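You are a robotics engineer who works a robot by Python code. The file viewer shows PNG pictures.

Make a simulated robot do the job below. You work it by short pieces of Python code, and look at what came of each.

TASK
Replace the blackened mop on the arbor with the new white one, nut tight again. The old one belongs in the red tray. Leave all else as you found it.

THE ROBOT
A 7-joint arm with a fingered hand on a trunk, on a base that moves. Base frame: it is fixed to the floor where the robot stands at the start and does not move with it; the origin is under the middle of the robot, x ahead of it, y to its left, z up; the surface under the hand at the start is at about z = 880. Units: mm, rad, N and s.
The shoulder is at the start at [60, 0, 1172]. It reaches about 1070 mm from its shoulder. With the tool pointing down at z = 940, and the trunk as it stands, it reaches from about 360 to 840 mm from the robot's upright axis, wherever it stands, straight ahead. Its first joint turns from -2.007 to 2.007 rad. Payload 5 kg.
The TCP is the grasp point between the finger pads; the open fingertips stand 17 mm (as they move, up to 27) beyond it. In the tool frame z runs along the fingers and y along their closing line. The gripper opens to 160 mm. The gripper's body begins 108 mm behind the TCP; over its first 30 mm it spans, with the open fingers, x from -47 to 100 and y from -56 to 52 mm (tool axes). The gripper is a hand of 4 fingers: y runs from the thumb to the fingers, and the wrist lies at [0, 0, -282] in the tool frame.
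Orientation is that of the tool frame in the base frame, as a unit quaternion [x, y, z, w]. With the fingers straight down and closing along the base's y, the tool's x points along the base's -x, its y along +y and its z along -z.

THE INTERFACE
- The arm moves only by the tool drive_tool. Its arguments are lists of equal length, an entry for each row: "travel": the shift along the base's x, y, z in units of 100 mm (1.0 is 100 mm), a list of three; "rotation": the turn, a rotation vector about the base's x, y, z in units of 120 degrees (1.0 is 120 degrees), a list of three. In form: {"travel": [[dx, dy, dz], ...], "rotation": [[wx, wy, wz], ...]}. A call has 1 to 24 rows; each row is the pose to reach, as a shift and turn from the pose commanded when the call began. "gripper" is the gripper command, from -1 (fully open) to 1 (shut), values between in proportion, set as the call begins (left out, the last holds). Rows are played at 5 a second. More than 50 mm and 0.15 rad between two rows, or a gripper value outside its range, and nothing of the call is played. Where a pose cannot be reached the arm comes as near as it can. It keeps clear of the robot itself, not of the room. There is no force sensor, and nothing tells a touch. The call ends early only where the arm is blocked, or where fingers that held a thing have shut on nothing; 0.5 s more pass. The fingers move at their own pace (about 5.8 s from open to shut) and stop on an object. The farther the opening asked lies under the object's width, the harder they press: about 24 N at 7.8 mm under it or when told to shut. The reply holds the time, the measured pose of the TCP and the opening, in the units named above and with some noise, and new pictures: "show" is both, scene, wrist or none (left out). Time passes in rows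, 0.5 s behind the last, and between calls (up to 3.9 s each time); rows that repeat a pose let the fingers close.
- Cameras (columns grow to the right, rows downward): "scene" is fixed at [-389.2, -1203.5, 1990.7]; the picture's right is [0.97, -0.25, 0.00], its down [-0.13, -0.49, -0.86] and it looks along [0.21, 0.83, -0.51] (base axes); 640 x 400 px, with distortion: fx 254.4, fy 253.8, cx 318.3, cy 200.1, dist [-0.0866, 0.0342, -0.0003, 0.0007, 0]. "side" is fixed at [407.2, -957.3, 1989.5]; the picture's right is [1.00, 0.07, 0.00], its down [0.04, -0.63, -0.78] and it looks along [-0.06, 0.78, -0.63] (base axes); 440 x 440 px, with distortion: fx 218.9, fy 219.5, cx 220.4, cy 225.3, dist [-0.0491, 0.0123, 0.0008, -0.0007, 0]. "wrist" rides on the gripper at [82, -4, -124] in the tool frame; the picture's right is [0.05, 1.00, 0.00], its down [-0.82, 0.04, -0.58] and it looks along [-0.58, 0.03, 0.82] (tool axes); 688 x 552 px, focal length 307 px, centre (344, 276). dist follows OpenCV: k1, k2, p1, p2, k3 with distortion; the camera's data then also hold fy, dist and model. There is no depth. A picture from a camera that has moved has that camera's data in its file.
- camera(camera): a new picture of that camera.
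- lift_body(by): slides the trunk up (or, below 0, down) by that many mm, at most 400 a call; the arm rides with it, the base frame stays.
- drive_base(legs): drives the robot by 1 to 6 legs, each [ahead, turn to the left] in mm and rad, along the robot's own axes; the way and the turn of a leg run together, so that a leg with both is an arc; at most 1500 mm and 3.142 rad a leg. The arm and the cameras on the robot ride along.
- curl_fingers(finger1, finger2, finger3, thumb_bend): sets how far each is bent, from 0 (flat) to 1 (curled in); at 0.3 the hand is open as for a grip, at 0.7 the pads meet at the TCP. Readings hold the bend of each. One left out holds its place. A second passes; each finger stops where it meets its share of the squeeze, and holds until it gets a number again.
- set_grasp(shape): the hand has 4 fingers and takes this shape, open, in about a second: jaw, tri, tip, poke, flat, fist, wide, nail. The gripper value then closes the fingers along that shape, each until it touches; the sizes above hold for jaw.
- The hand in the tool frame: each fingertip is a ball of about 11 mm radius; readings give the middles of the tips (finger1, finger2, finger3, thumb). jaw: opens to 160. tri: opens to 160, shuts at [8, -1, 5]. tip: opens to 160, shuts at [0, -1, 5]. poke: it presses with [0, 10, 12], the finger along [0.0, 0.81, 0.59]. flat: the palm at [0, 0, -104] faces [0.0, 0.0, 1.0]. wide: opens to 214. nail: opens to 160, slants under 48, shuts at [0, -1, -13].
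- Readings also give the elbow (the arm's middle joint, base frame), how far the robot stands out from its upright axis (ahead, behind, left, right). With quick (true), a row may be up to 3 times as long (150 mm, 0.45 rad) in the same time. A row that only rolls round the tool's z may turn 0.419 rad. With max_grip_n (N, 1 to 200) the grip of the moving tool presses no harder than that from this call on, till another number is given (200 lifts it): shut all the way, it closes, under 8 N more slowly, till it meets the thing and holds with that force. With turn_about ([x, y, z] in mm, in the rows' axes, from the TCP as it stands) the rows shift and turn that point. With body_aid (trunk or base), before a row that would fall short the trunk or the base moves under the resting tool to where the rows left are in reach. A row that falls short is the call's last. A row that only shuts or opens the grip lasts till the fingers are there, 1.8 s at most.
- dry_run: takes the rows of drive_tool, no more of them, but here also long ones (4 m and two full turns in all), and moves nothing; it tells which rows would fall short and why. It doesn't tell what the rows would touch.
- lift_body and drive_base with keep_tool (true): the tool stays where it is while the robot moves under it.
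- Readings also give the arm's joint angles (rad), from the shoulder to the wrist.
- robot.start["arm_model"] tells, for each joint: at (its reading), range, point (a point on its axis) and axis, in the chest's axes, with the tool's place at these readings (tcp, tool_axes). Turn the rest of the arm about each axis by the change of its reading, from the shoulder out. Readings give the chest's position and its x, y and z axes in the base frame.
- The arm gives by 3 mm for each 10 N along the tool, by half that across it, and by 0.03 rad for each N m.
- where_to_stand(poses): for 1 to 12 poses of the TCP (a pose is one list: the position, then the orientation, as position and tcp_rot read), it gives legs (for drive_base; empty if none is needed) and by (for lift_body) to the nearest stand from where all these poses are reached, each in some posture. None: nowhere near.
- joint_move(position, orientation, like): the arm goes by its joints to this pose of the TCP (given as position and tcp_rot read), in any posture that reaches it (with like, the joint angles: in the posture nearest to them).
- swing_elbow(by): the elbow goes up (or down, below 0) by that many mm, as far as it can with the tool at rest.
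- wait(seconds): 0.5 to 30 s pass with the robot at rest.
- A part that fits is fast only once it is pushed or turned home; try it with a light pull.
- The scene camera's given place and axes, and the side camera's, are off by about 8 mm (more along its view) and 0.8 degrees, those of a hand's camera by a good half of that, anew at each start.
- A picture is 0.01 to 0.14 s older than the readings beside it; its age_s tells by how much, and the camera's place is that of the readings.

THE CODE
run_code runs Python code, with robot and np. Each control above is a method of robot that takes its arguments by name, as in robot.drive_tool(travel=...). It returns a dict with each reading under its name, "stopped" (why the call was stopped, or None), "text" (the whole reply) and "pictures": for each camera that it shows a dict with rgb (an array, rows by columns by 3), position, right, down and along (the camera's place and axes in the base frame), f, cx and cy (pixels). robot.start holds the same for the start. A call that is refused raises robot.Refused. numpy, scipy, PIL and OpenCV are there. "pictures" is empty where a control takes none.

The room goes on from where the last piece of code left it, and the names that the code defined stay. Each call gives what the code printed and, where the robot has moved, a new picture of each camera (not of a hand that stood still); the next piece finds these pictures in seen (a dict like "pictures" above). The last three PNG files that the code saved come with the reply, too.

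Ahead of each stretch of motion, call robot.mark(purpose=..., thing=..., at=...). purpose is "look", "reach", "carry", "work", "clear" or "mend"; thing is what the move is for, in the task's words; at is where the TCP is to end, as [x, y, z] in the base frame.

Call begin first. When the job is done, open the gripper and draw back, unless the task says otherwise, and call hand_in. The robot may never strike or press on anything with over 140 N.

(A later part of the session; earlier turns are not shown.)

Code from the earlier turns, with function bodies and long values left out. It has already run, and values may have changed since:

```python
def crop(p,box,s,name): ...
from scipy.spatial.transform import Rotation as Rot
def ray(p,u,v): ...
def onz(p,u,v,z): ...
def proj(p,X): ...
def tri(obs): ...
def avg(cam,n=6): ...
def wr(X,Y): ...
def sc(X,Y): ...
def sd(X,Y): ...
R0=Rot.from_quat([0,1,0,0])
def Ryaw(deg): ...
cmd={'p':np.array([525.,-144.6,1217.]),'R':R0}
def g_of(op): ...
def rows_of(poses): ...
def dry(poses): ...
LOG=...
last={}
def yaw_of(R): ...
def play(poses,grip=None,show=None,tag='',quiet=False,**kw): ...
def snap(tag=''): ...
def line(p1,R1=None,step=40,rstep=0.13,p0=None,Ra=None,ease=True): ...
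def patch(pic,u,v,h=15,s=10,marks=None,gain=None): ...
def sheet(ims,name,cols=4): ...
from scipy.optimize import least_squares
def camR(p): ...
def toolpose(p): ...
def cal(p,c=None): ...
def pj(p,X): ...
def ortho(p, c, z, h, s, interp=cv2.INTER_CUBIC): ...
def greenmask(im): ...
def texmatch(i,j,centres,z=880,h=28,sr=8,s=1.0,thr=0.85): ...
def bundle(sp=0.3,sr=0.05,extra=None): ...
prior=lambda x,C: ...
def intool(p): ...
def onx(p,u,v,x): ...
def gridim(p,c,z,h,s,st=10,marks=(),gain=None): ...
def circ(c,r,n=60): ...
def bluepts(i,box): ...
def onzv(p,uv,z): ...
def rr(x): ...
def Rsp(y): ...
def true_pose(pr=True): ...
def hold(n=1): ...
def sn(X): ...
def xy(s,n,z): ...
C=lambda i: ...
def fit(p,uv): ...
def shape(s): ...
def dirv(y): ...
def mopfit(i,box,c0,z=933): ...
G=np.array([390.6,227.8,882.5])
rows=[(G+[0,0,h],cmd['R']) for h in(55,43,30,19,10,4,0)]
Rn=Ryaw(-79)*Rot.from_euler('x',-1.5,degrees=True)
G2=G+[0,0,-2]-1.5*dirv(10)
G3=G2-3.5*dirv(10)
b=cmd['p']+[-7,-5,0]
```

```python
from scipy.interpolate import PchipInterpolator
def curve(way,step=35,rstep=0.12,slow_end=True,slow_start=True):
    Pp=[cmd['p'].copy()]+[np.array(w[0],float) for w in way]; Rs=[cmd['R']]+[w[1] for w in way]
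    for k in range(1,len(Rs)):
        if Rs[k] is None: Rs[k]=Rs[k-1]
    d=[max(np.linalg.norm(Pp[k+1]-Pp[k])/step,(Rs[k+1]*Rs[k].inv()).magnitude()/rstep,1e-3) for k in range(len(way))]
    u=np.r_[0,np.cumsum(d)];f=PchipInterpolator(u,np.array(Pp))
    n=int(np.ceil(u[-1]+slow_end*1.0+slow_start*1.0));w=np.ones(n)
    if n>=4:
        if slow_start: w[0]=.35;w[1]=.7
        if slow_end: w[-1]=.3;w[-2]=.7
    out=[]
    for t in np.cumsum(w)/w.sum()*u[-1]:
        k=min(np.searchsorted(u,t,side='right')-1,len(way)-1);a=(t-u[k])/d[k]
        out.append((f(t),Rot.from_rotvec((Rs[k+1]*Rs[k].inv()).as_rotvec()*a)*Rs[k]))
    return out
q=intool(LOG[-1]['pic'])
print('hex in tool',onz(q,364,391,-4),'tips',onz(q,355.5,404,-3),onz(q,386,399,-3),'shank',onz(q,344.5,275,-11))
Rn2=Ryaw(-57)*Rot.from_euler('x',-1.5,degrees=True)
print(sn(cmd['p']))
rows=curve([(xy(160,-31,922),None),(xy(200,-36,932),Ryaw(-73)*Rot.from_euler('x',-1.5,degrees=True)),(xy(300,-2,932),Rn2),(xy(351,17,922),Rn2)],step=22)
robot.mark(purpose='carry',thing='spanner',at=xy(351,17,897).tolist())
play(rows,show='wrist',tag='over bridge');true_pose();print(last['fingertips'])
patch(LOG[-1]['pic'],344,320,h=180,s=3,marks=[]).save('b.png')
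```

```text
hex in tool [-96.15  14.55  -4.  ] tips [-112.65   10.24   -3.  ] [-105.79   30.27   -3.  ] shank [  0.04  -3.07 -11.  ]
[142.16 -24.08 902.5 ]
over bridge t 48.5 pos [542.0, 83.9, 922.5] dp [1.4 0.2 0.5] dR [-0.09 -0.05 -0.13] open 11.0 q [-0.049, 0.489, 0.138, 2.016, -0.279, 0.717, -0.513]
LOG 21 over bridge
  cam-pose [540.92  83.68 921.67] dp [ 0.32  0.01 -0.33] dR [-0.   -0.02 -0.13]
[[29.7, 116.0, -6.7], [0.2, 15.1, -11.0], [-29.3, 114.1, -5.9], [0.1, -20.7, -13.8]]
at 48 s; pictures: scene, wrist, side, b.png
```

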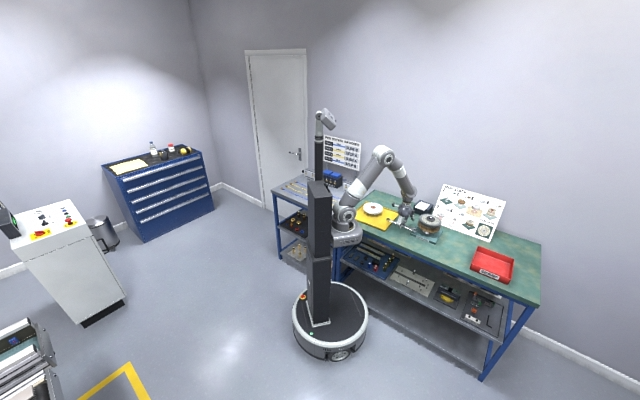

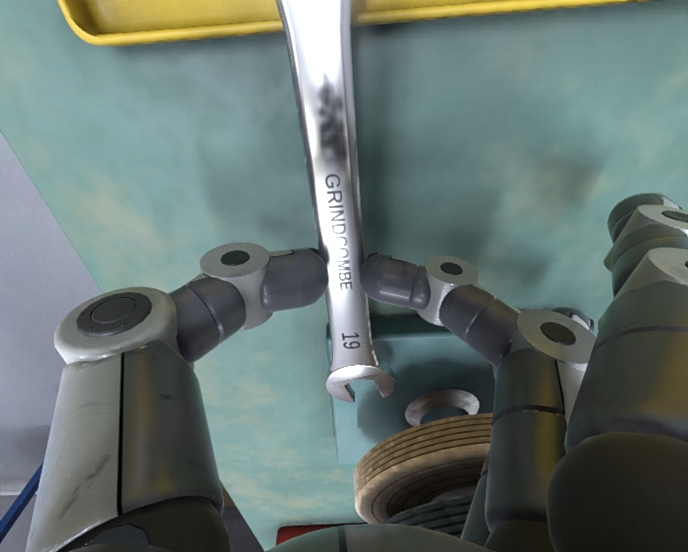

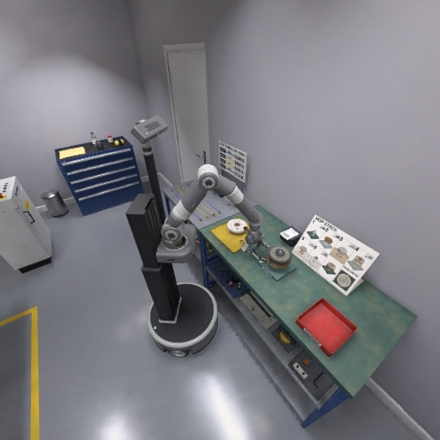

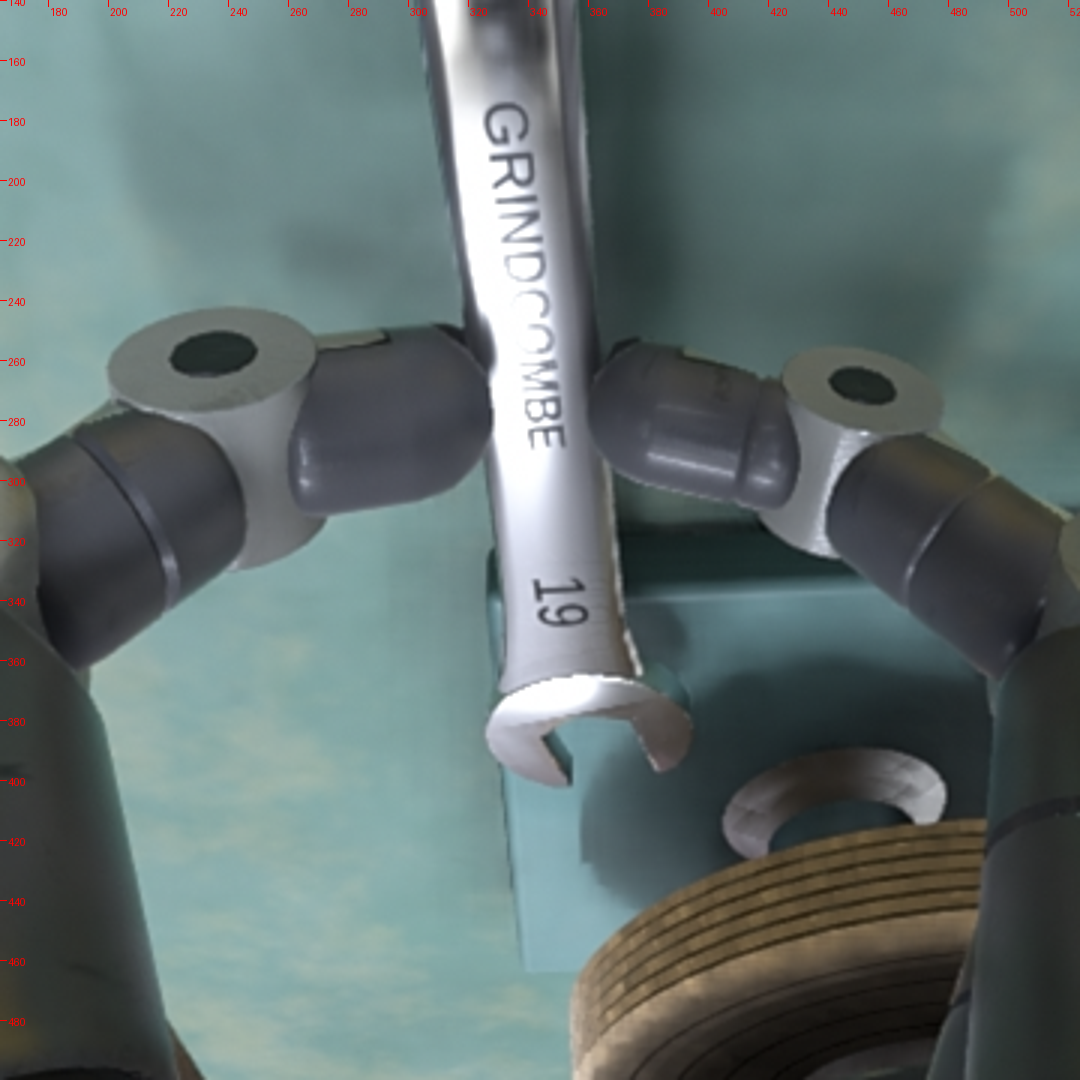

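```python
print('rim',sn(onz(C(len(LOG)-1),275,29,898)),sn(onz(C(len(LOG)-1),360,22,898)))
play(line(xy(351,13,896.5),step=7),show='wrist',tag='bridged');true_pose();print(last['fingertips'])
robot.mark(purpose='clear',thing='spanner',at=xy(351,13,896.5).tolist())
play(hold(),grip=g_of(34),show='wrist',tag='released');true_pose();print(last['fingertips'])
sheet([patch(L['pic'],344,285,h=150,s=3,marks=[]) for L in LOG[-2:]],'b.png',2)
```

```text
rim [261.78  -7.03 898.  ] [261.16  24.65 898.  ]
bridged t 49.7 pos [538.4, 82.9, 899.2] dp [0.9 1.7 2.7] dR [-0.2  -0.25  0.02] open 12.4 q [-0.052, 0.529, 0.129, 2.032, -0.272, 0.649, -0.489]
LOG 22 bridged
  cam-pose [538.68  82.66 898.36] dp [1.22 1.48 1.86] dR [ 0.   -0.24 -0.04]
[[29.7, 116.0, -6.7], [-0.4, 16.6, -12.5], [-29.3, 114.1, -5.9], [0.1, -19.8, -13.5]]
released t 51.2 pos [538.9, 80.3, 896.7] dp [ 1.4 -0.9  0.2] dR [-0.04 -0.2  -0.23] open 34.0 q [-0.052, 0.532, 0.129, 2.033, -0.272, 0.644, -0.487]
LOG 23 released
  cam-pose [538.48  80.87 896.55] dp [ 1.02 -0.32  0.05] dR [-0.   -0.1  -0.13]
[[30.0, 124.0, -14.5], [-0.4, 28.3, -11.5], [-29.9, 124.0, -14.4], [0.2, -29.8, -14.1]]
at 51 s; pictures: scene, wrist, side, b.png
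```

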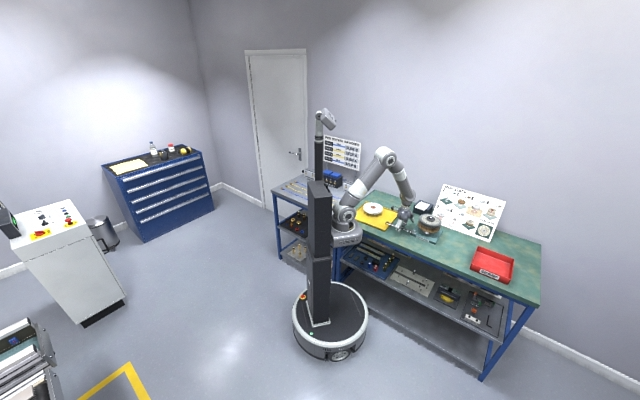

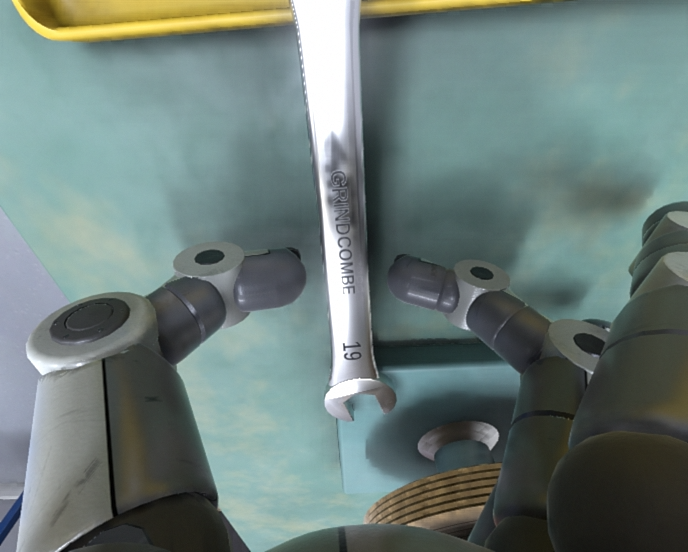

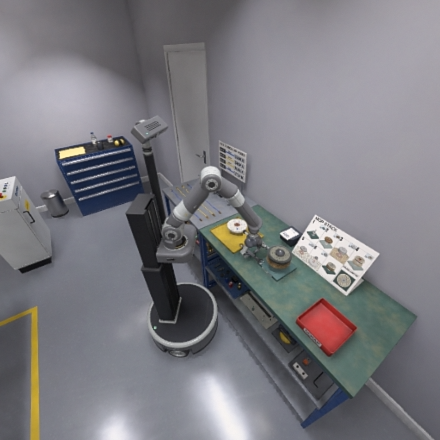

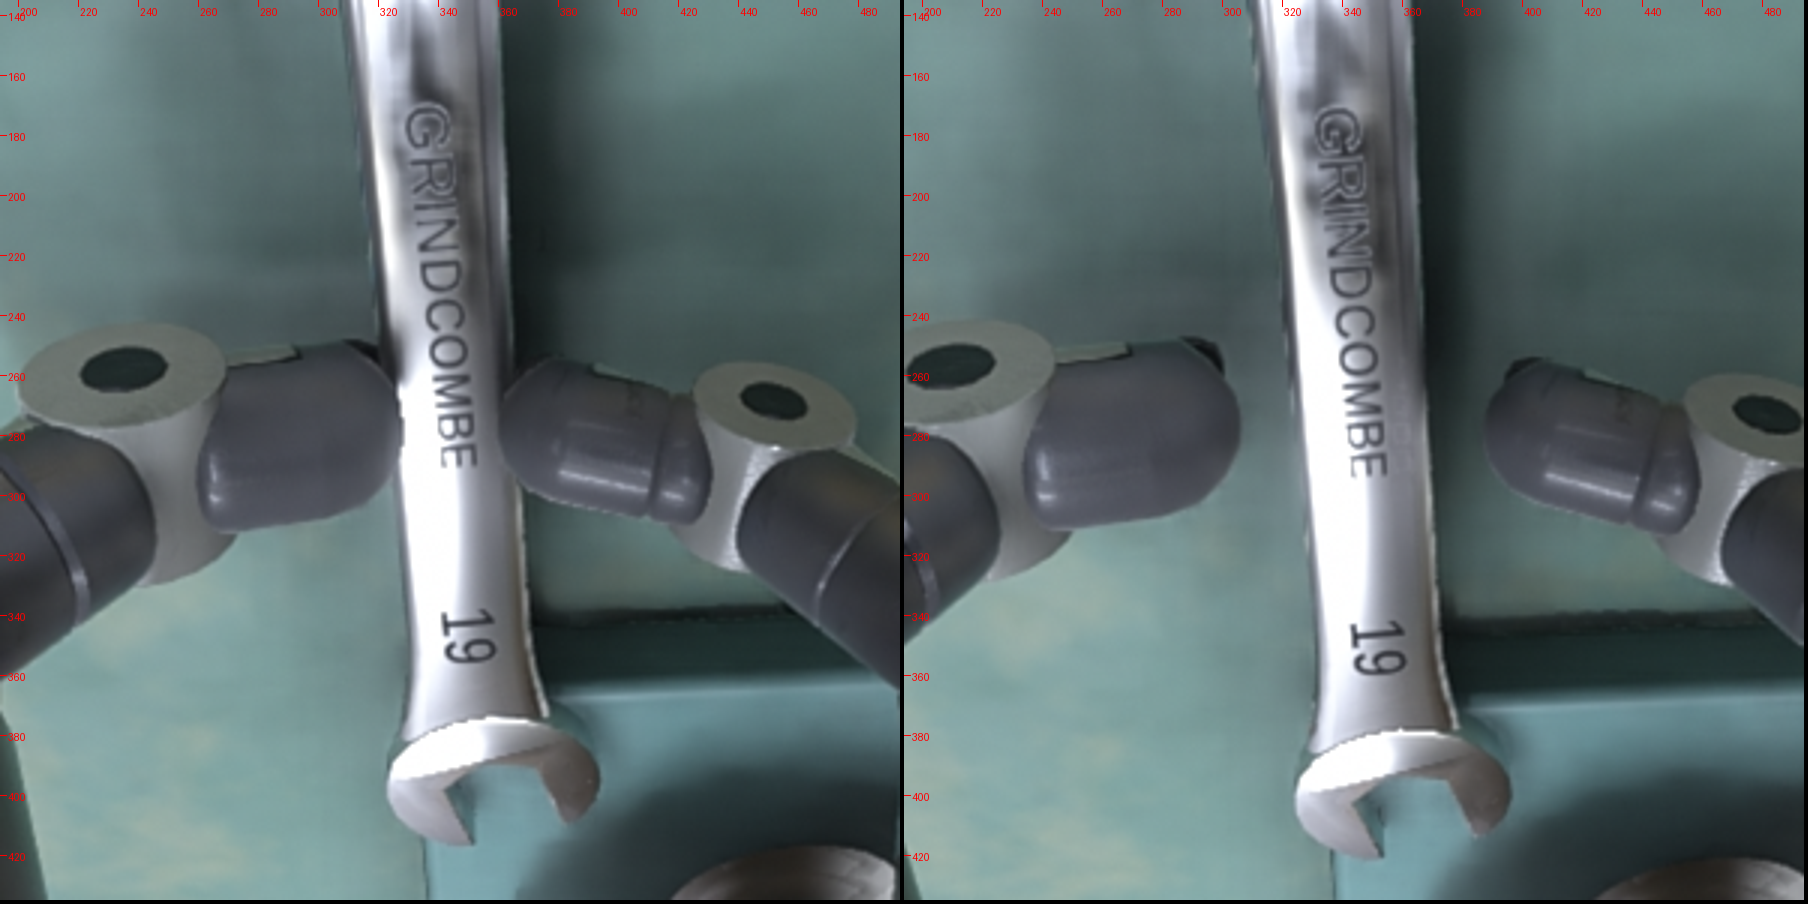

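```python
p=C(23)
A_=onz(p,352,356,909);B_=onz(p,336,140,906.5);print(sn(A_),sn(B_))
ysp=np.degrees(np.arctan2(*(A_-B_)[[1,0]]));print(ysp)
u=(A_-B_)/np.linalg.norm(A_-B_);Gs=B_+u*(311-sn(B_)[0]);print(sn(Gs))
def Rg(y,pitch=0,roll=-3): return Ryaw(y)*Rot.from_euler('y',pitch,degrees=True)*Rot.from_euler('x',roll,degrees=True)
print(Rg(ysp,-1.5).apply([-100,0,0]),Rg(ysp,-1.5).apply([[0,19,6],[0,-21,3.8]]))
robot.mark(purpose='reach',thing='spanner',at=[Gs[0],Gs[1],908])
T1=np.array([Gs[0],Gs[1],915])+0.7*dirv(ysp+90)
play(line(T1,Rg(ysp,-1.5),step=20),tag='shift')
shape('jaw')
play(hold(2),grip=g_of(36),max_grip_n=200,show='wrist',tag='jaw near');true_pose();print(last['fingertips'])
sheet([gridim(C(i),xy(360,17,0),908,55,6) for i in (23,24)],'a.png',2)
```

```text
[404.72  11.91 909.  ] [295.27   9.89 906.5 ]
-50.56141571678252
[311.    10.18 906.86]
[ 63.5  -77.2    2.62] [[ 14.98  12.15  -5.  ]
 [-15.96 -13.29  -4.89]]
shift t 52.3 pos [510.6, 112.1, 914.7] dp [-0.3  0.8 -0.3] dR [-0.21 -0.15  0.05] open 34.0 q [-0.11, 0.443, 0.154, 2.128, -0.298, 0.602, -0.475]
jaw [510.8, 112.0, 914.8] 158.9 [[29.3, 91.3, 6.0], [-0.2, 89.1, 6.2], [-29.9, 92.2, 5.2], [-0.7, -88.0, 6.3]] None
jaw near t 56.1 pos [510.8, 112.0, 914.8] dp [-0.1  0.7 -0.2] dR [-0.21 -0.15  0.05] open 35.2 q [-0.108, 0.443, 0.155, 2.126, -0.297, 0.604, -0.476]
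LOG 24 jaw near
  cam-pose [510.23 111.96 914.7 ] dp [-0.66  0.64 -0.3 ] dR [-0.14 -0.08  0.07]
[[29.7, 28.2, 7.3], [0.5, 28.2, 5.2], [-29.0, 27.3, 6.5], [-0.3, -29.9, 4.4]]
at 56 s; pictures: scene, wrist, side, a.png
```

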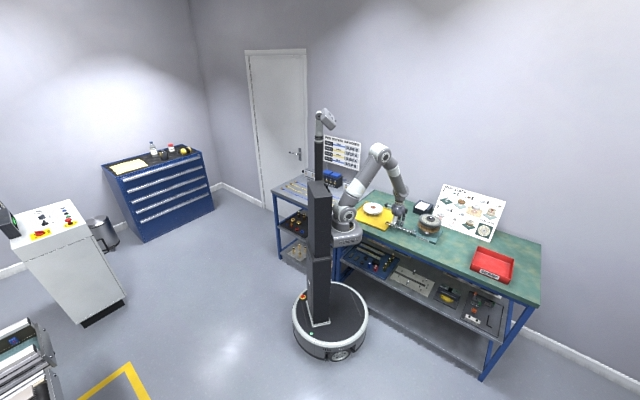

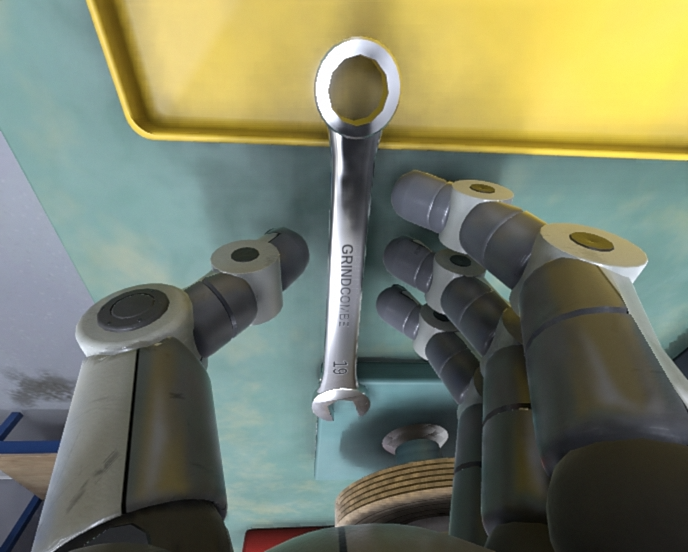

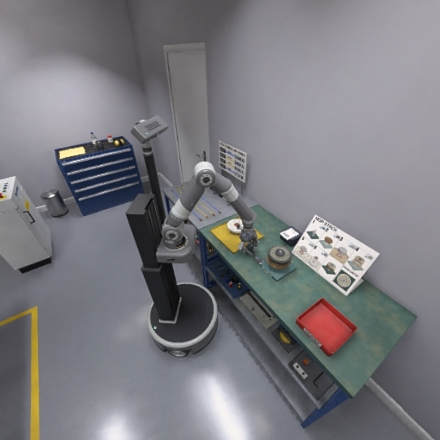

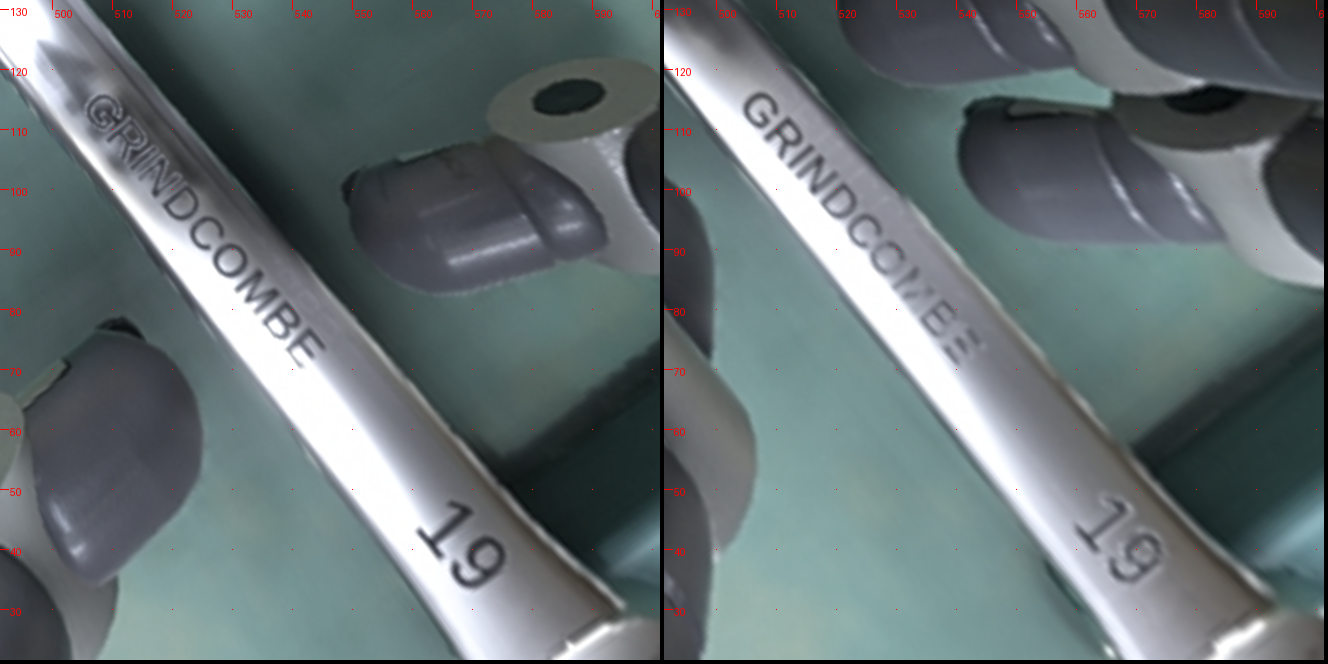

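```python
GB=T1+[0.3,-0.6,-8.6];RB=cmd['R']
play(line(GB,step=6),tag='down');true_pose()
play(hold(2),grip=1,show='wrist',tag='jaw shut');true_pose();print(last['fingertips'])
robot.mark(purpose='carry',thing='spanner',at=[565,97,1026])
play(line(GB+[0,0,14],step=7),show='wrist',tag='jaw lift');true_pose();print(last['fingertips'])
sheet([patch(L['pic'],344,235,h=205,s=2,marks=[]) for L in LOG[-2:]],'b.png',2)
```

```text
down t 56.8 pos [510.9, 111.1, 906.2] dp [-0.3  0.4 -0.2] dR [-0.21 -0.15 -0.05] open 35.7 q [-0.11, 0.463, 0.15, 2.128, -0.297, 0.581, -0.466]
  cam-pose [511.97 110.92 905.79] dp [ 0.78  0.2  -0.61] dR [-0.11 -0.1  -0.02]
jaw shut t 58.4 pos [511.0, 111.3, 905.7] dp [-0.2  0.6 -0.7] dR [-0.21 -0.15  0.05] open 16.0 q [-0.112, 0.464, 0.15, 2.128, -0.297, 0.579, -0.466]
LOG 25 jaw shut
  cam-pose [512.03 111.14 905.31] dp [ 0.85  0.42 -1.09] dR [-0.1  -0.13 -0.03]
[[29.8, 16.4, 5.4], [-0.2, 17.0, 6.2], [-30.2, 18.1, 5.8], [0.0, -19.5, 3.0]]
jaw lift t 59.4 pos [512.2, 111.3, 920.8] dp [1.  0.6 0.4] dR [-0.16 -0.05  0.05] open 15.7 q [-0.101, 0.435, 0.161, 2.121, -0.295, 0.621, -0.489]
LOG 26 jaw lift
  cam-pose [512.23 111.27 920.34] dp [ 1.05  0.55 -0.06] dR [-0.09  0.02 -0.01]
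[[29.8, 16.4, 5.4], [-0.2, 17.0, 6.2], [-30.2, 18.1, 5.8], [-0.3, -19.7, 3.4]]
at 59 s; pictures: scene, wrist, side, b.png
```

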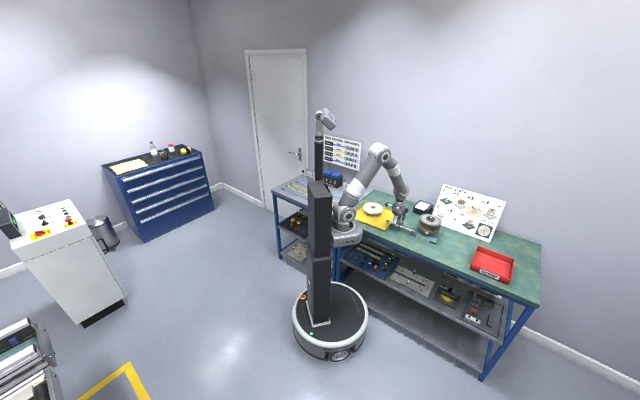

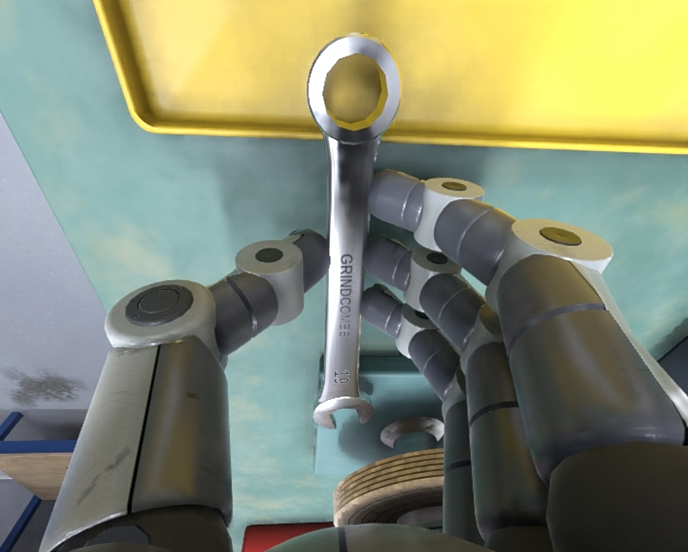

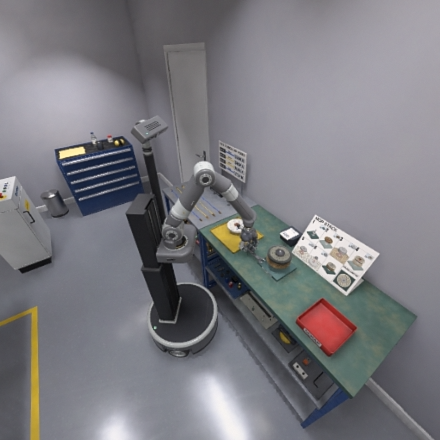

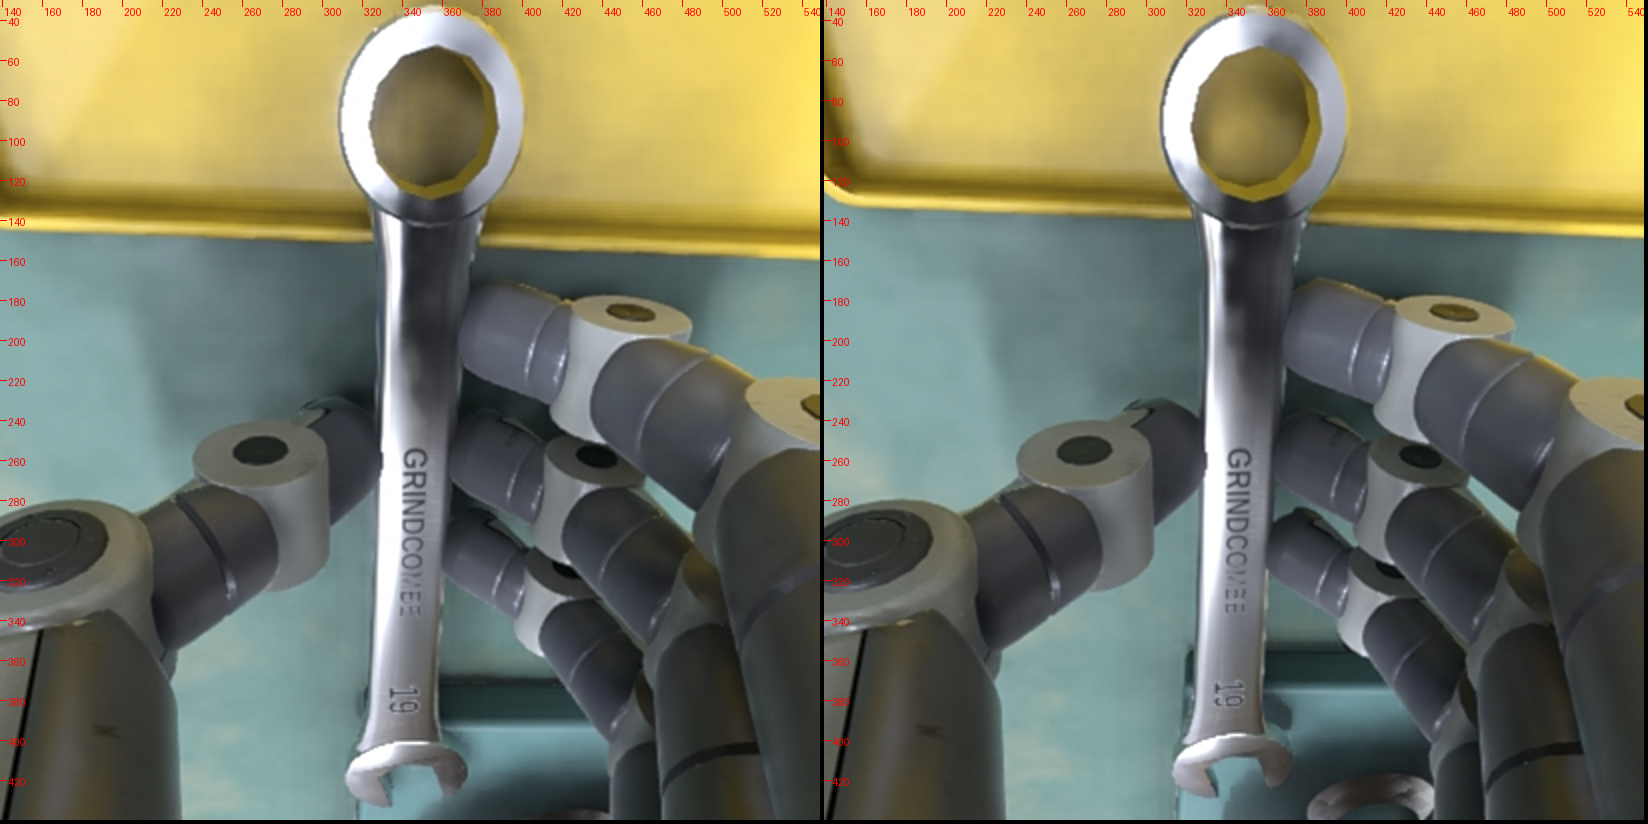

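```python
HC=np.array([433.7,188.7,889.0]);RS0=Rot.from_euler('z',-52.15,degrees=True)
JA=np.radians(15)
def jw(a,b,c): return [a*np.cos(JA)-b*np.sin(JA),a*np.sin(JA)+b*np.cos(JA),c]
def seg(a,b,n): return [np.array(a)+(np.array(b)-np.array(a))*t for t in np.linspace(0,1,n)]
HW=9.75;HT=4.5
jawline=seg(jw(15,HW,HT),jw(-5.6,HW,HT),10)+seg(jw(-5.6,HW,HT),jw(-11.25,0,HT),6)+seg(jw(-11.25,0,HT),jw(-5.6,-HW,HT),6)+seg(jw(-5.6,-HW,HT),jw(15,-HW,HT),10)
headline=[jw(-3+21.7*np.cos(t),21.7*np.sin(t),HT-.7) for t in np.radians(np.linspace(32,328,36))]
ringline=[[-201.8+r*np.cos(t),r*np.sin(t),z] for r,z in((15.7,4.8),(10.75,5.5)) for t in np.radians(np.arange(0,360,10))]
MODEL=np.array(jawline+headline+ringline,float)
def ov(i,Hc,Rs,extra=(),h=34,s=9):
    p=C(i);uv=pj(p,Hc+Rs.apply(MODEL));mk=list(uv)+[pj(p,e) for e in extra]
    return patch(p,*pj(p,Hc),h=h,s=s,marks=mk),patch(p,*pj(p,Hc+Rs.apply([-201.8,0,5])),h=61,s=5,marks=mk)
sheet([ov(1,HC,RS0)[0],ov(2,HC,RS0)[0],ov(3,HC,RS0)[0],ov(0,HC,RS0)[0],ov(2,HC,RS0)[1],ov(3,HC,RS0)[1]],'a.png',3)
```

```text
at 59 s; pictures: a.png
```

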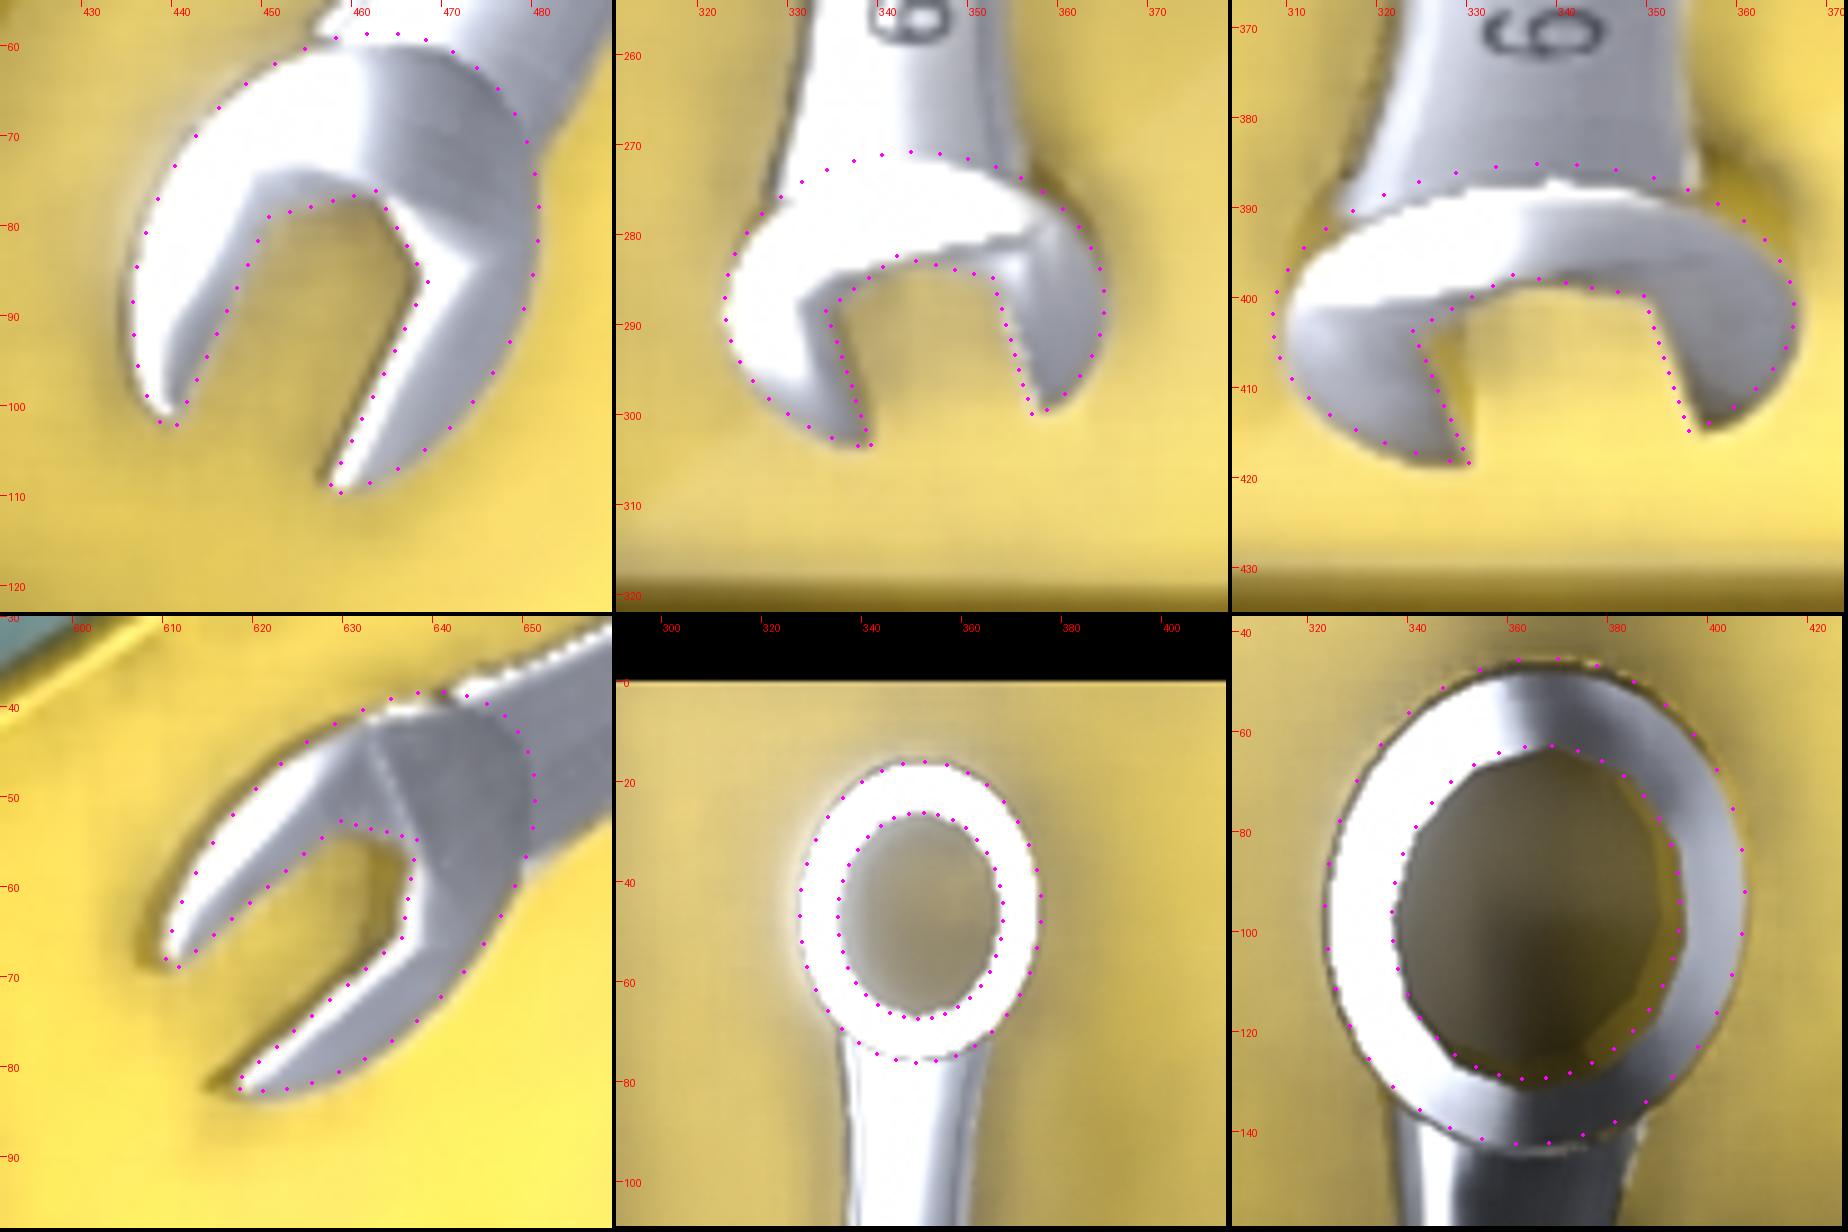

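```python
def loc(i,uv,c): return RS0.inv().apply(onz(C(i),*uv,889+c)-HC)
KP={'tA':loc(3,(330.6,419),HT),'sA':loc(3,(324.6,404.2),HT),'sB':loc(3,(350.8,400.2),HT),'tB':loc(3,(355.8,415),HT),'hL':loc(3,(309.8,404.5),HT-.7),'hR':loc(3,(367.2,402.5),HT-.7),
'rL':loc(3,(323.4,95.5),4.8),'rR':loc(3,(408.2,93),4.8),'rT':loc(3,(367.5,46),4.8),'rB':loc(3,(364.5,144.2),4.8),'nine':loc(3,(340.8,370.4),3.7)}
for k,v in KP.items(): print(k,v)
sheet([patch(LOG[26]['pic'],343,403,h=34,s=13,marks=[]),patch(LOG[26]['pic'],354,88,h=61,s=7,marks=[])],'a.png',2)
```

```text
tA [17.8  -5.27  4.5 ]
sA [ -2.33 -10.46   4.5 ]
sB [-7.61  8.78  4.5 ]
tB [12.08 14.14  4.5 ]
hL [ -0.74 -21.51   3.8 ]
hR [-3.67 21.5   3.8 ]
rL [-201.66  -15.79    4.8 ]
rR [-204.31   15.71    4.8 ]
rT [-217.32   -0.95    4.8 ]
rB [-185.57    1.18    4.8 ]
nine [-40.92  -0.45   3.7 ]
at 59 s; pictures: a.png
```

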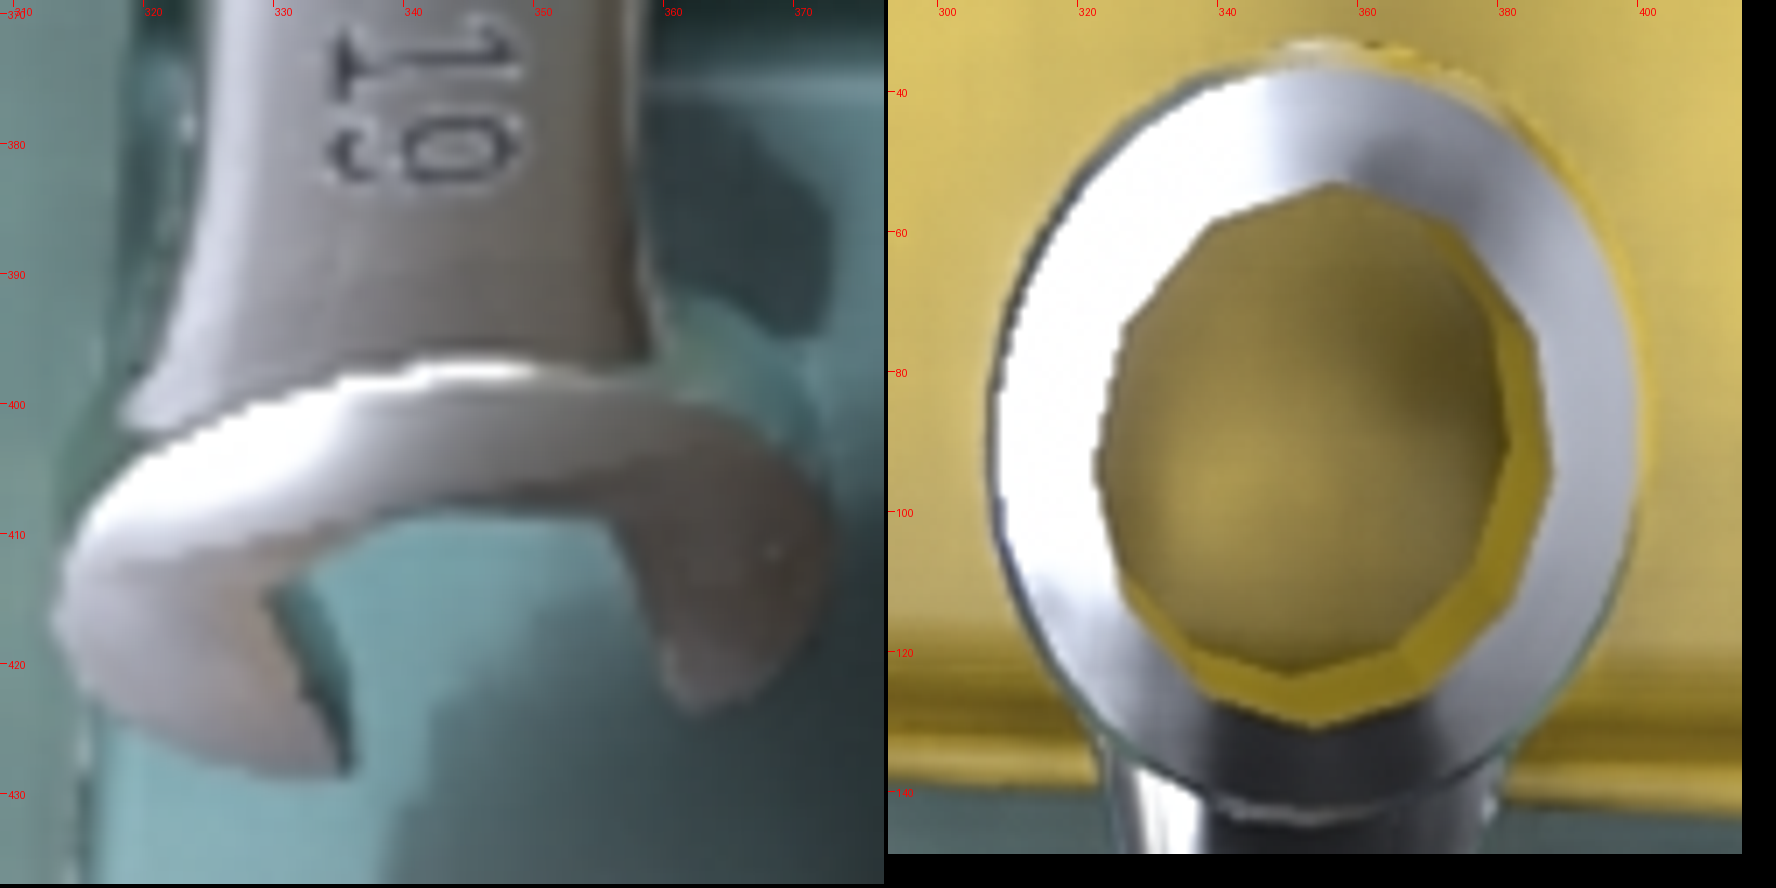

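```python
for k in range(12):
    t=np.radians(180+30*k); KP['v%d'%k]=np.array([-201.45+10.95*np.cos(t),10.95*np.sin(t),5.5])
def fit_sp(i,ob,x0=None):
    q=intool(LOG[i]['pic'])
    def pose(x): return x[:3],R0.inv()*Rot.from_euler('ZYX',x[3:],degrees=True)
    def f(x):
        h,R=pose(x);r=[]
        for k,uv in ob.items():
            e=pj(q,h+R.apply(KP[k]))-uv
            r+= [e[0],e[1]*.1] if k in('hL','hR','rL','rR') else [e[0]*.1,e[1]] if k in('rT','rB') else list(e)
        return np.array(r)
    s=least_squares(f,[-133,0,5,0,0,0]);print('spanner in tool',s.x,'max err',np.abs(s.fun).max().round(2),'sd',np.sqrt(np.diag(np.linalg.inv(s.jac.T@s.jac)))*.3)
    return pose(s.x)
ringv=[(356.6,52.5),(338.8,58.3),(326.5,73.5),(322.6,92.8),(326,112.5),(337.5,126),(353.7,131.3),(370,126.3),(382.5,112.8),(388.3,94),(385.8,74.5),(374,58.7)]
ob={'tA':(336.2,428.7),'sA':(329.2,414.7),'sB':(355.8,409),'tB':(362,424.2),'hL':(313.3,415),'hR':(373.6,411),'nine':(344.4,380.5),**{'v%d'%k:v for k,v in enumerate(ringv)}}
hT,RT=fit_sp(26,ob)
AX=np.array([699.3,-0.7,0])
def tool_for(H,jawdeg,pitch=0):
    Rs=Rot.from_euler('ZY',[jawdeg-15,pitch],degrees=True);R=Rs*RT.inv();return np.array(H)-R.apply(hT),R
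pre=tool_for(AX-40*dirv(-24)+[0,0,1025],-24);print(pre[0],(R0.inv()*pre[1]).as_euler('ZYX',degrees=True),sn(pre[0]))
```

```text
spanner in tool [-131.35    2.77    3.77    1.76    1.56   -2.87] max err 0.96 sd [0.04 0.09 0.1  0.02 0.08 0.57]
[ 561.41   99.25 1025.26] [40.83 -1.47 -2.92] [ 351.82   42.99 1025.26]
at 59 s; pictures: none, as the robot has not moved
```

```python
robot.mark(purpose='carry',thing='spanner',at=pre[0].tolist())
rows=curve([(xy(300,6,945),None),(xy(300,10,1005),None),(xy(318,22,1030),pre[1]),pre],step=28)
play(rows,show='wrist',tag='pre-engage');true_pose();print(last['fingertips'])
def hexpts(c,z,ang,af=19,n=4):
    r=af/np.sqrt(3);V=[np.array([c[0]+r*np.cos(np.radians(ang+60*k)),c[1]+r*np.sin(np.radians(ang+60*k)),z]) for k in range(7)]
    return [p for k in range(6) for p in seg(V[k],V[k+1],n+1)[:-1]]
def c3(c,r,z,n=48): return [[*p,z] for p in circ(c,r,n)]
def sp_world(i):
    tp,tR=toolpose(LOG[i]['pic']);return tp+tR.apply(hT),tR*RT
i=len(LOG)-1;p=C(i);Hh,Rs=sp_world(i)
ex=hexpts(AX,1015.7,36,n=1)+hexpts(AX,1025.7,36,n=1)+c3(AX,29.5,1015.7)+c3(AX,6,1032.5,12)+c3(AX,33.94,1005.7)+c3(AX,53.92,1005.7)
c=pj(p,AX-12*dirv(-24)+[0,0,1022])
sheet([patch(p,*c,h=50,s=9,marks=[]),patch(p,*c,h=50,s=9,marks=list(pj(p,ex))+list(pj(p,Hh+Rs.apply(MODEL))))],'a.png',2)
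```

```text
pre-engage t 61.5 pos [563.7, 98.8, 1026.5] dp [ 2.3 -0.4  1.2] dR [-0.01  0.12 -0.06] open 15.6 q [-0.017, 0.344, 0.201, 1.911, -0.335, 0.979, -0.866]
LOG 27 pre-engage
  cam-pose [ 561.33   99.49 1024.47] dp [-0.07  0.24 -0.79] dR [ 0.07  0.22 -0.09]
[[29.8, 16.4, 5.4], [-0.2, 17.0, 6.2], [-30.2, 18.1, 5.8], [-0.3, -19.7, 3.4]]
at 61 s; pictures: scene, wrist, side, a.png
```

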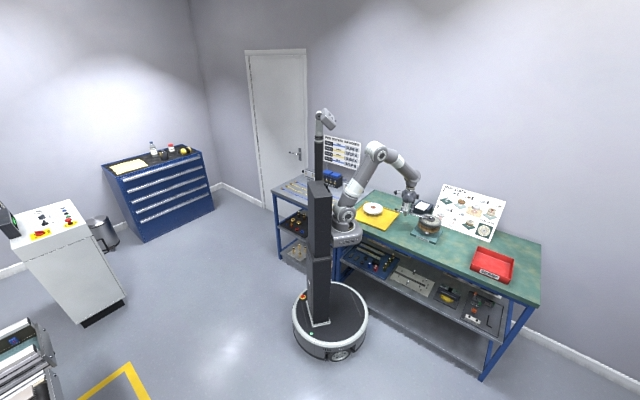

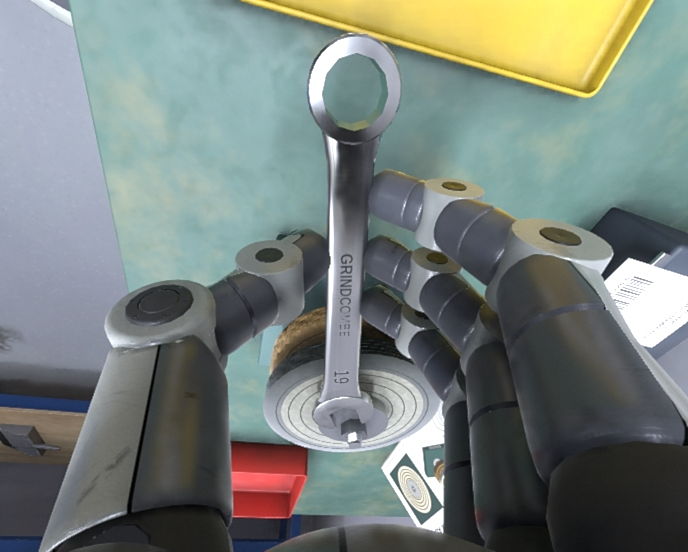

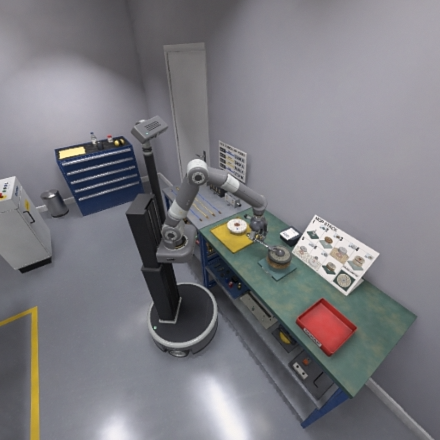

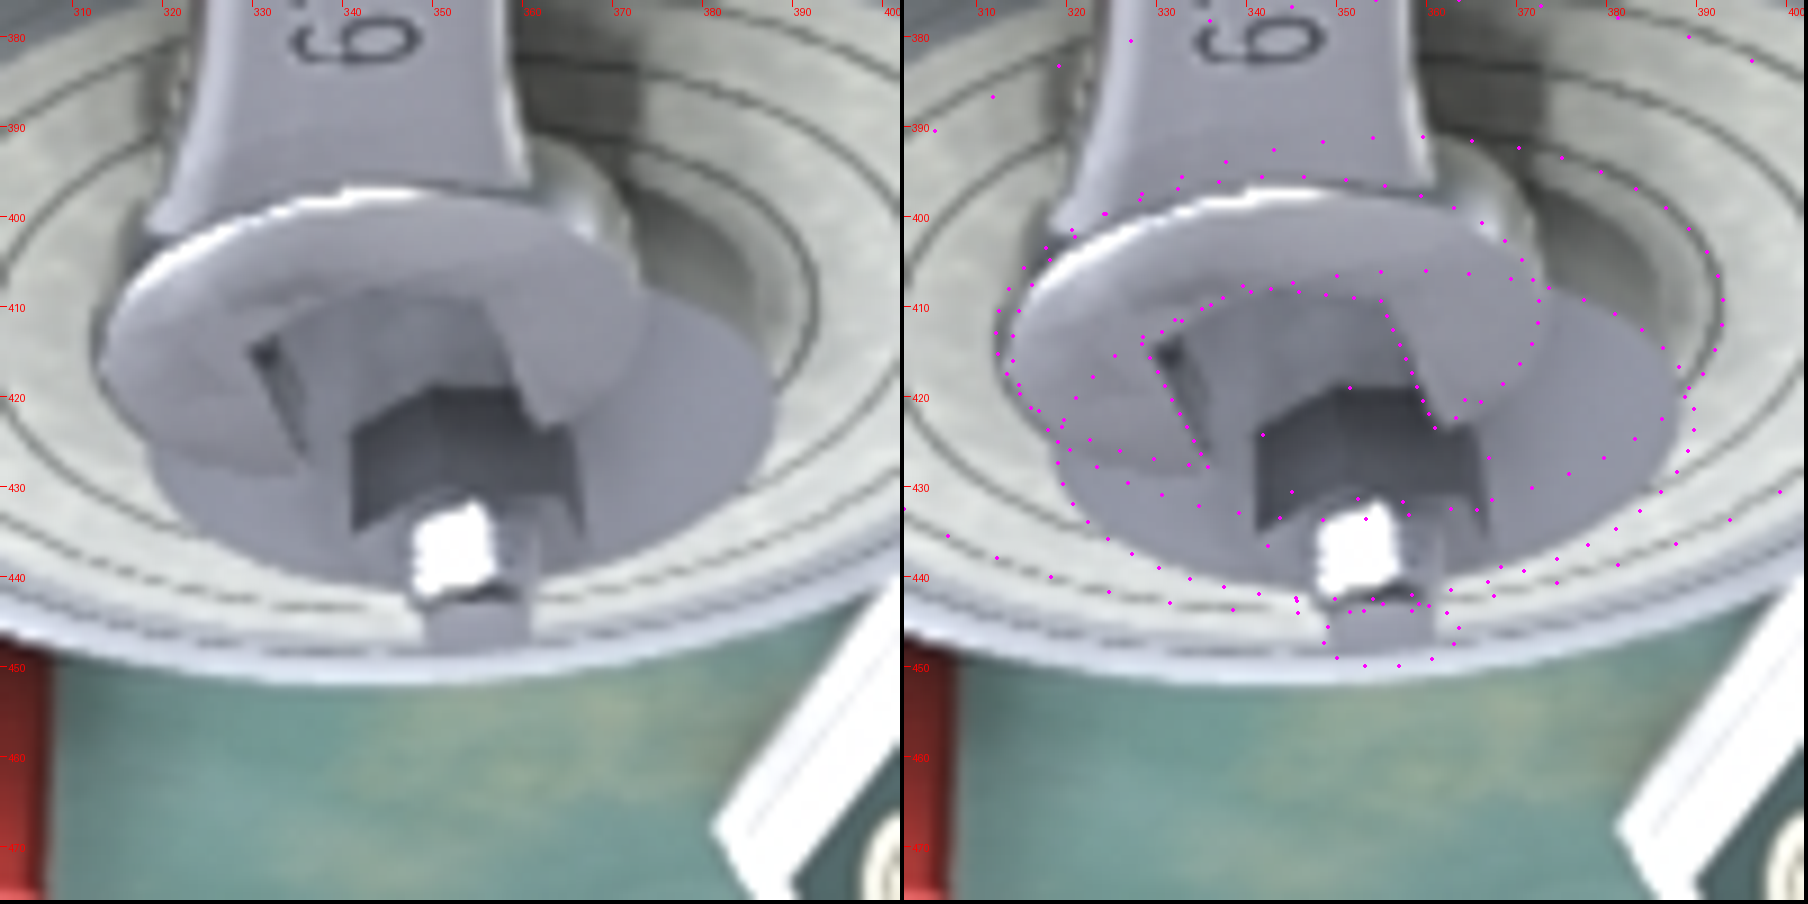

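```python
def nutcorner(c,z,a): return np.array([c[0]+10.97*np.cos(np.radians(a)),c[1]+10.97*np.sin(np.radians(a)),z])
obs=[(27,216,0,(341,424.2)),(27,156,0,(350.1,418.9)),(27,216,1,(341.3,435.2)),(27,96,1,(364.3,430.8)),(27,36,1,(366.9,436.9)),
(0,216,0,(443.2,289.2)),(0,156,0,(451.3,289.0)),(0,216,1,(445.4,294.2)),(0,156,1,(453.6,293.8)),
(1,156,0,(361,383.2)),(1,96,0,(367.9,386)),(1,216,0,(352.2,386.3)),(1,96,1,(368,392.2))]
def f(x): return np.concatenate([pj(C(i),nutcorner(x,x[2]+t*x[3],a+x[4]))-uv for i,a,t,uv in obs])
s=least_squares(f,[699.3,-.7,1015.7,10,0]);print(s.x,s.fun.round(1))
sheet([patch(C(i),*pj(C(i),AX+[0,0,1021]),h=18,s=16,marks=pj(C(i),hexpts(s.x,s.x[2],36+s.x[4],n=1)+hexpts(s.x,s.x[2]+s.x[3],36+s.x[4],n=1)),gain=85) for i in(0,1,27)],'a.png',3)
```

```text
[ 698.65   -0.94 1016.18    8.56    0.84] [ 0.2  0.6  0.6  0.6  0.3  0.1  0.4  0.4  0.7  0.6 -0.2 -0.3 -0.  -0.5
 -0.7 -1.3 -0.5 -1.3 -0.4 -0.3 -0.2 -0.1  0.3 -1.1  0.2 -0.2]
at 61 s; pictures: a.png
```

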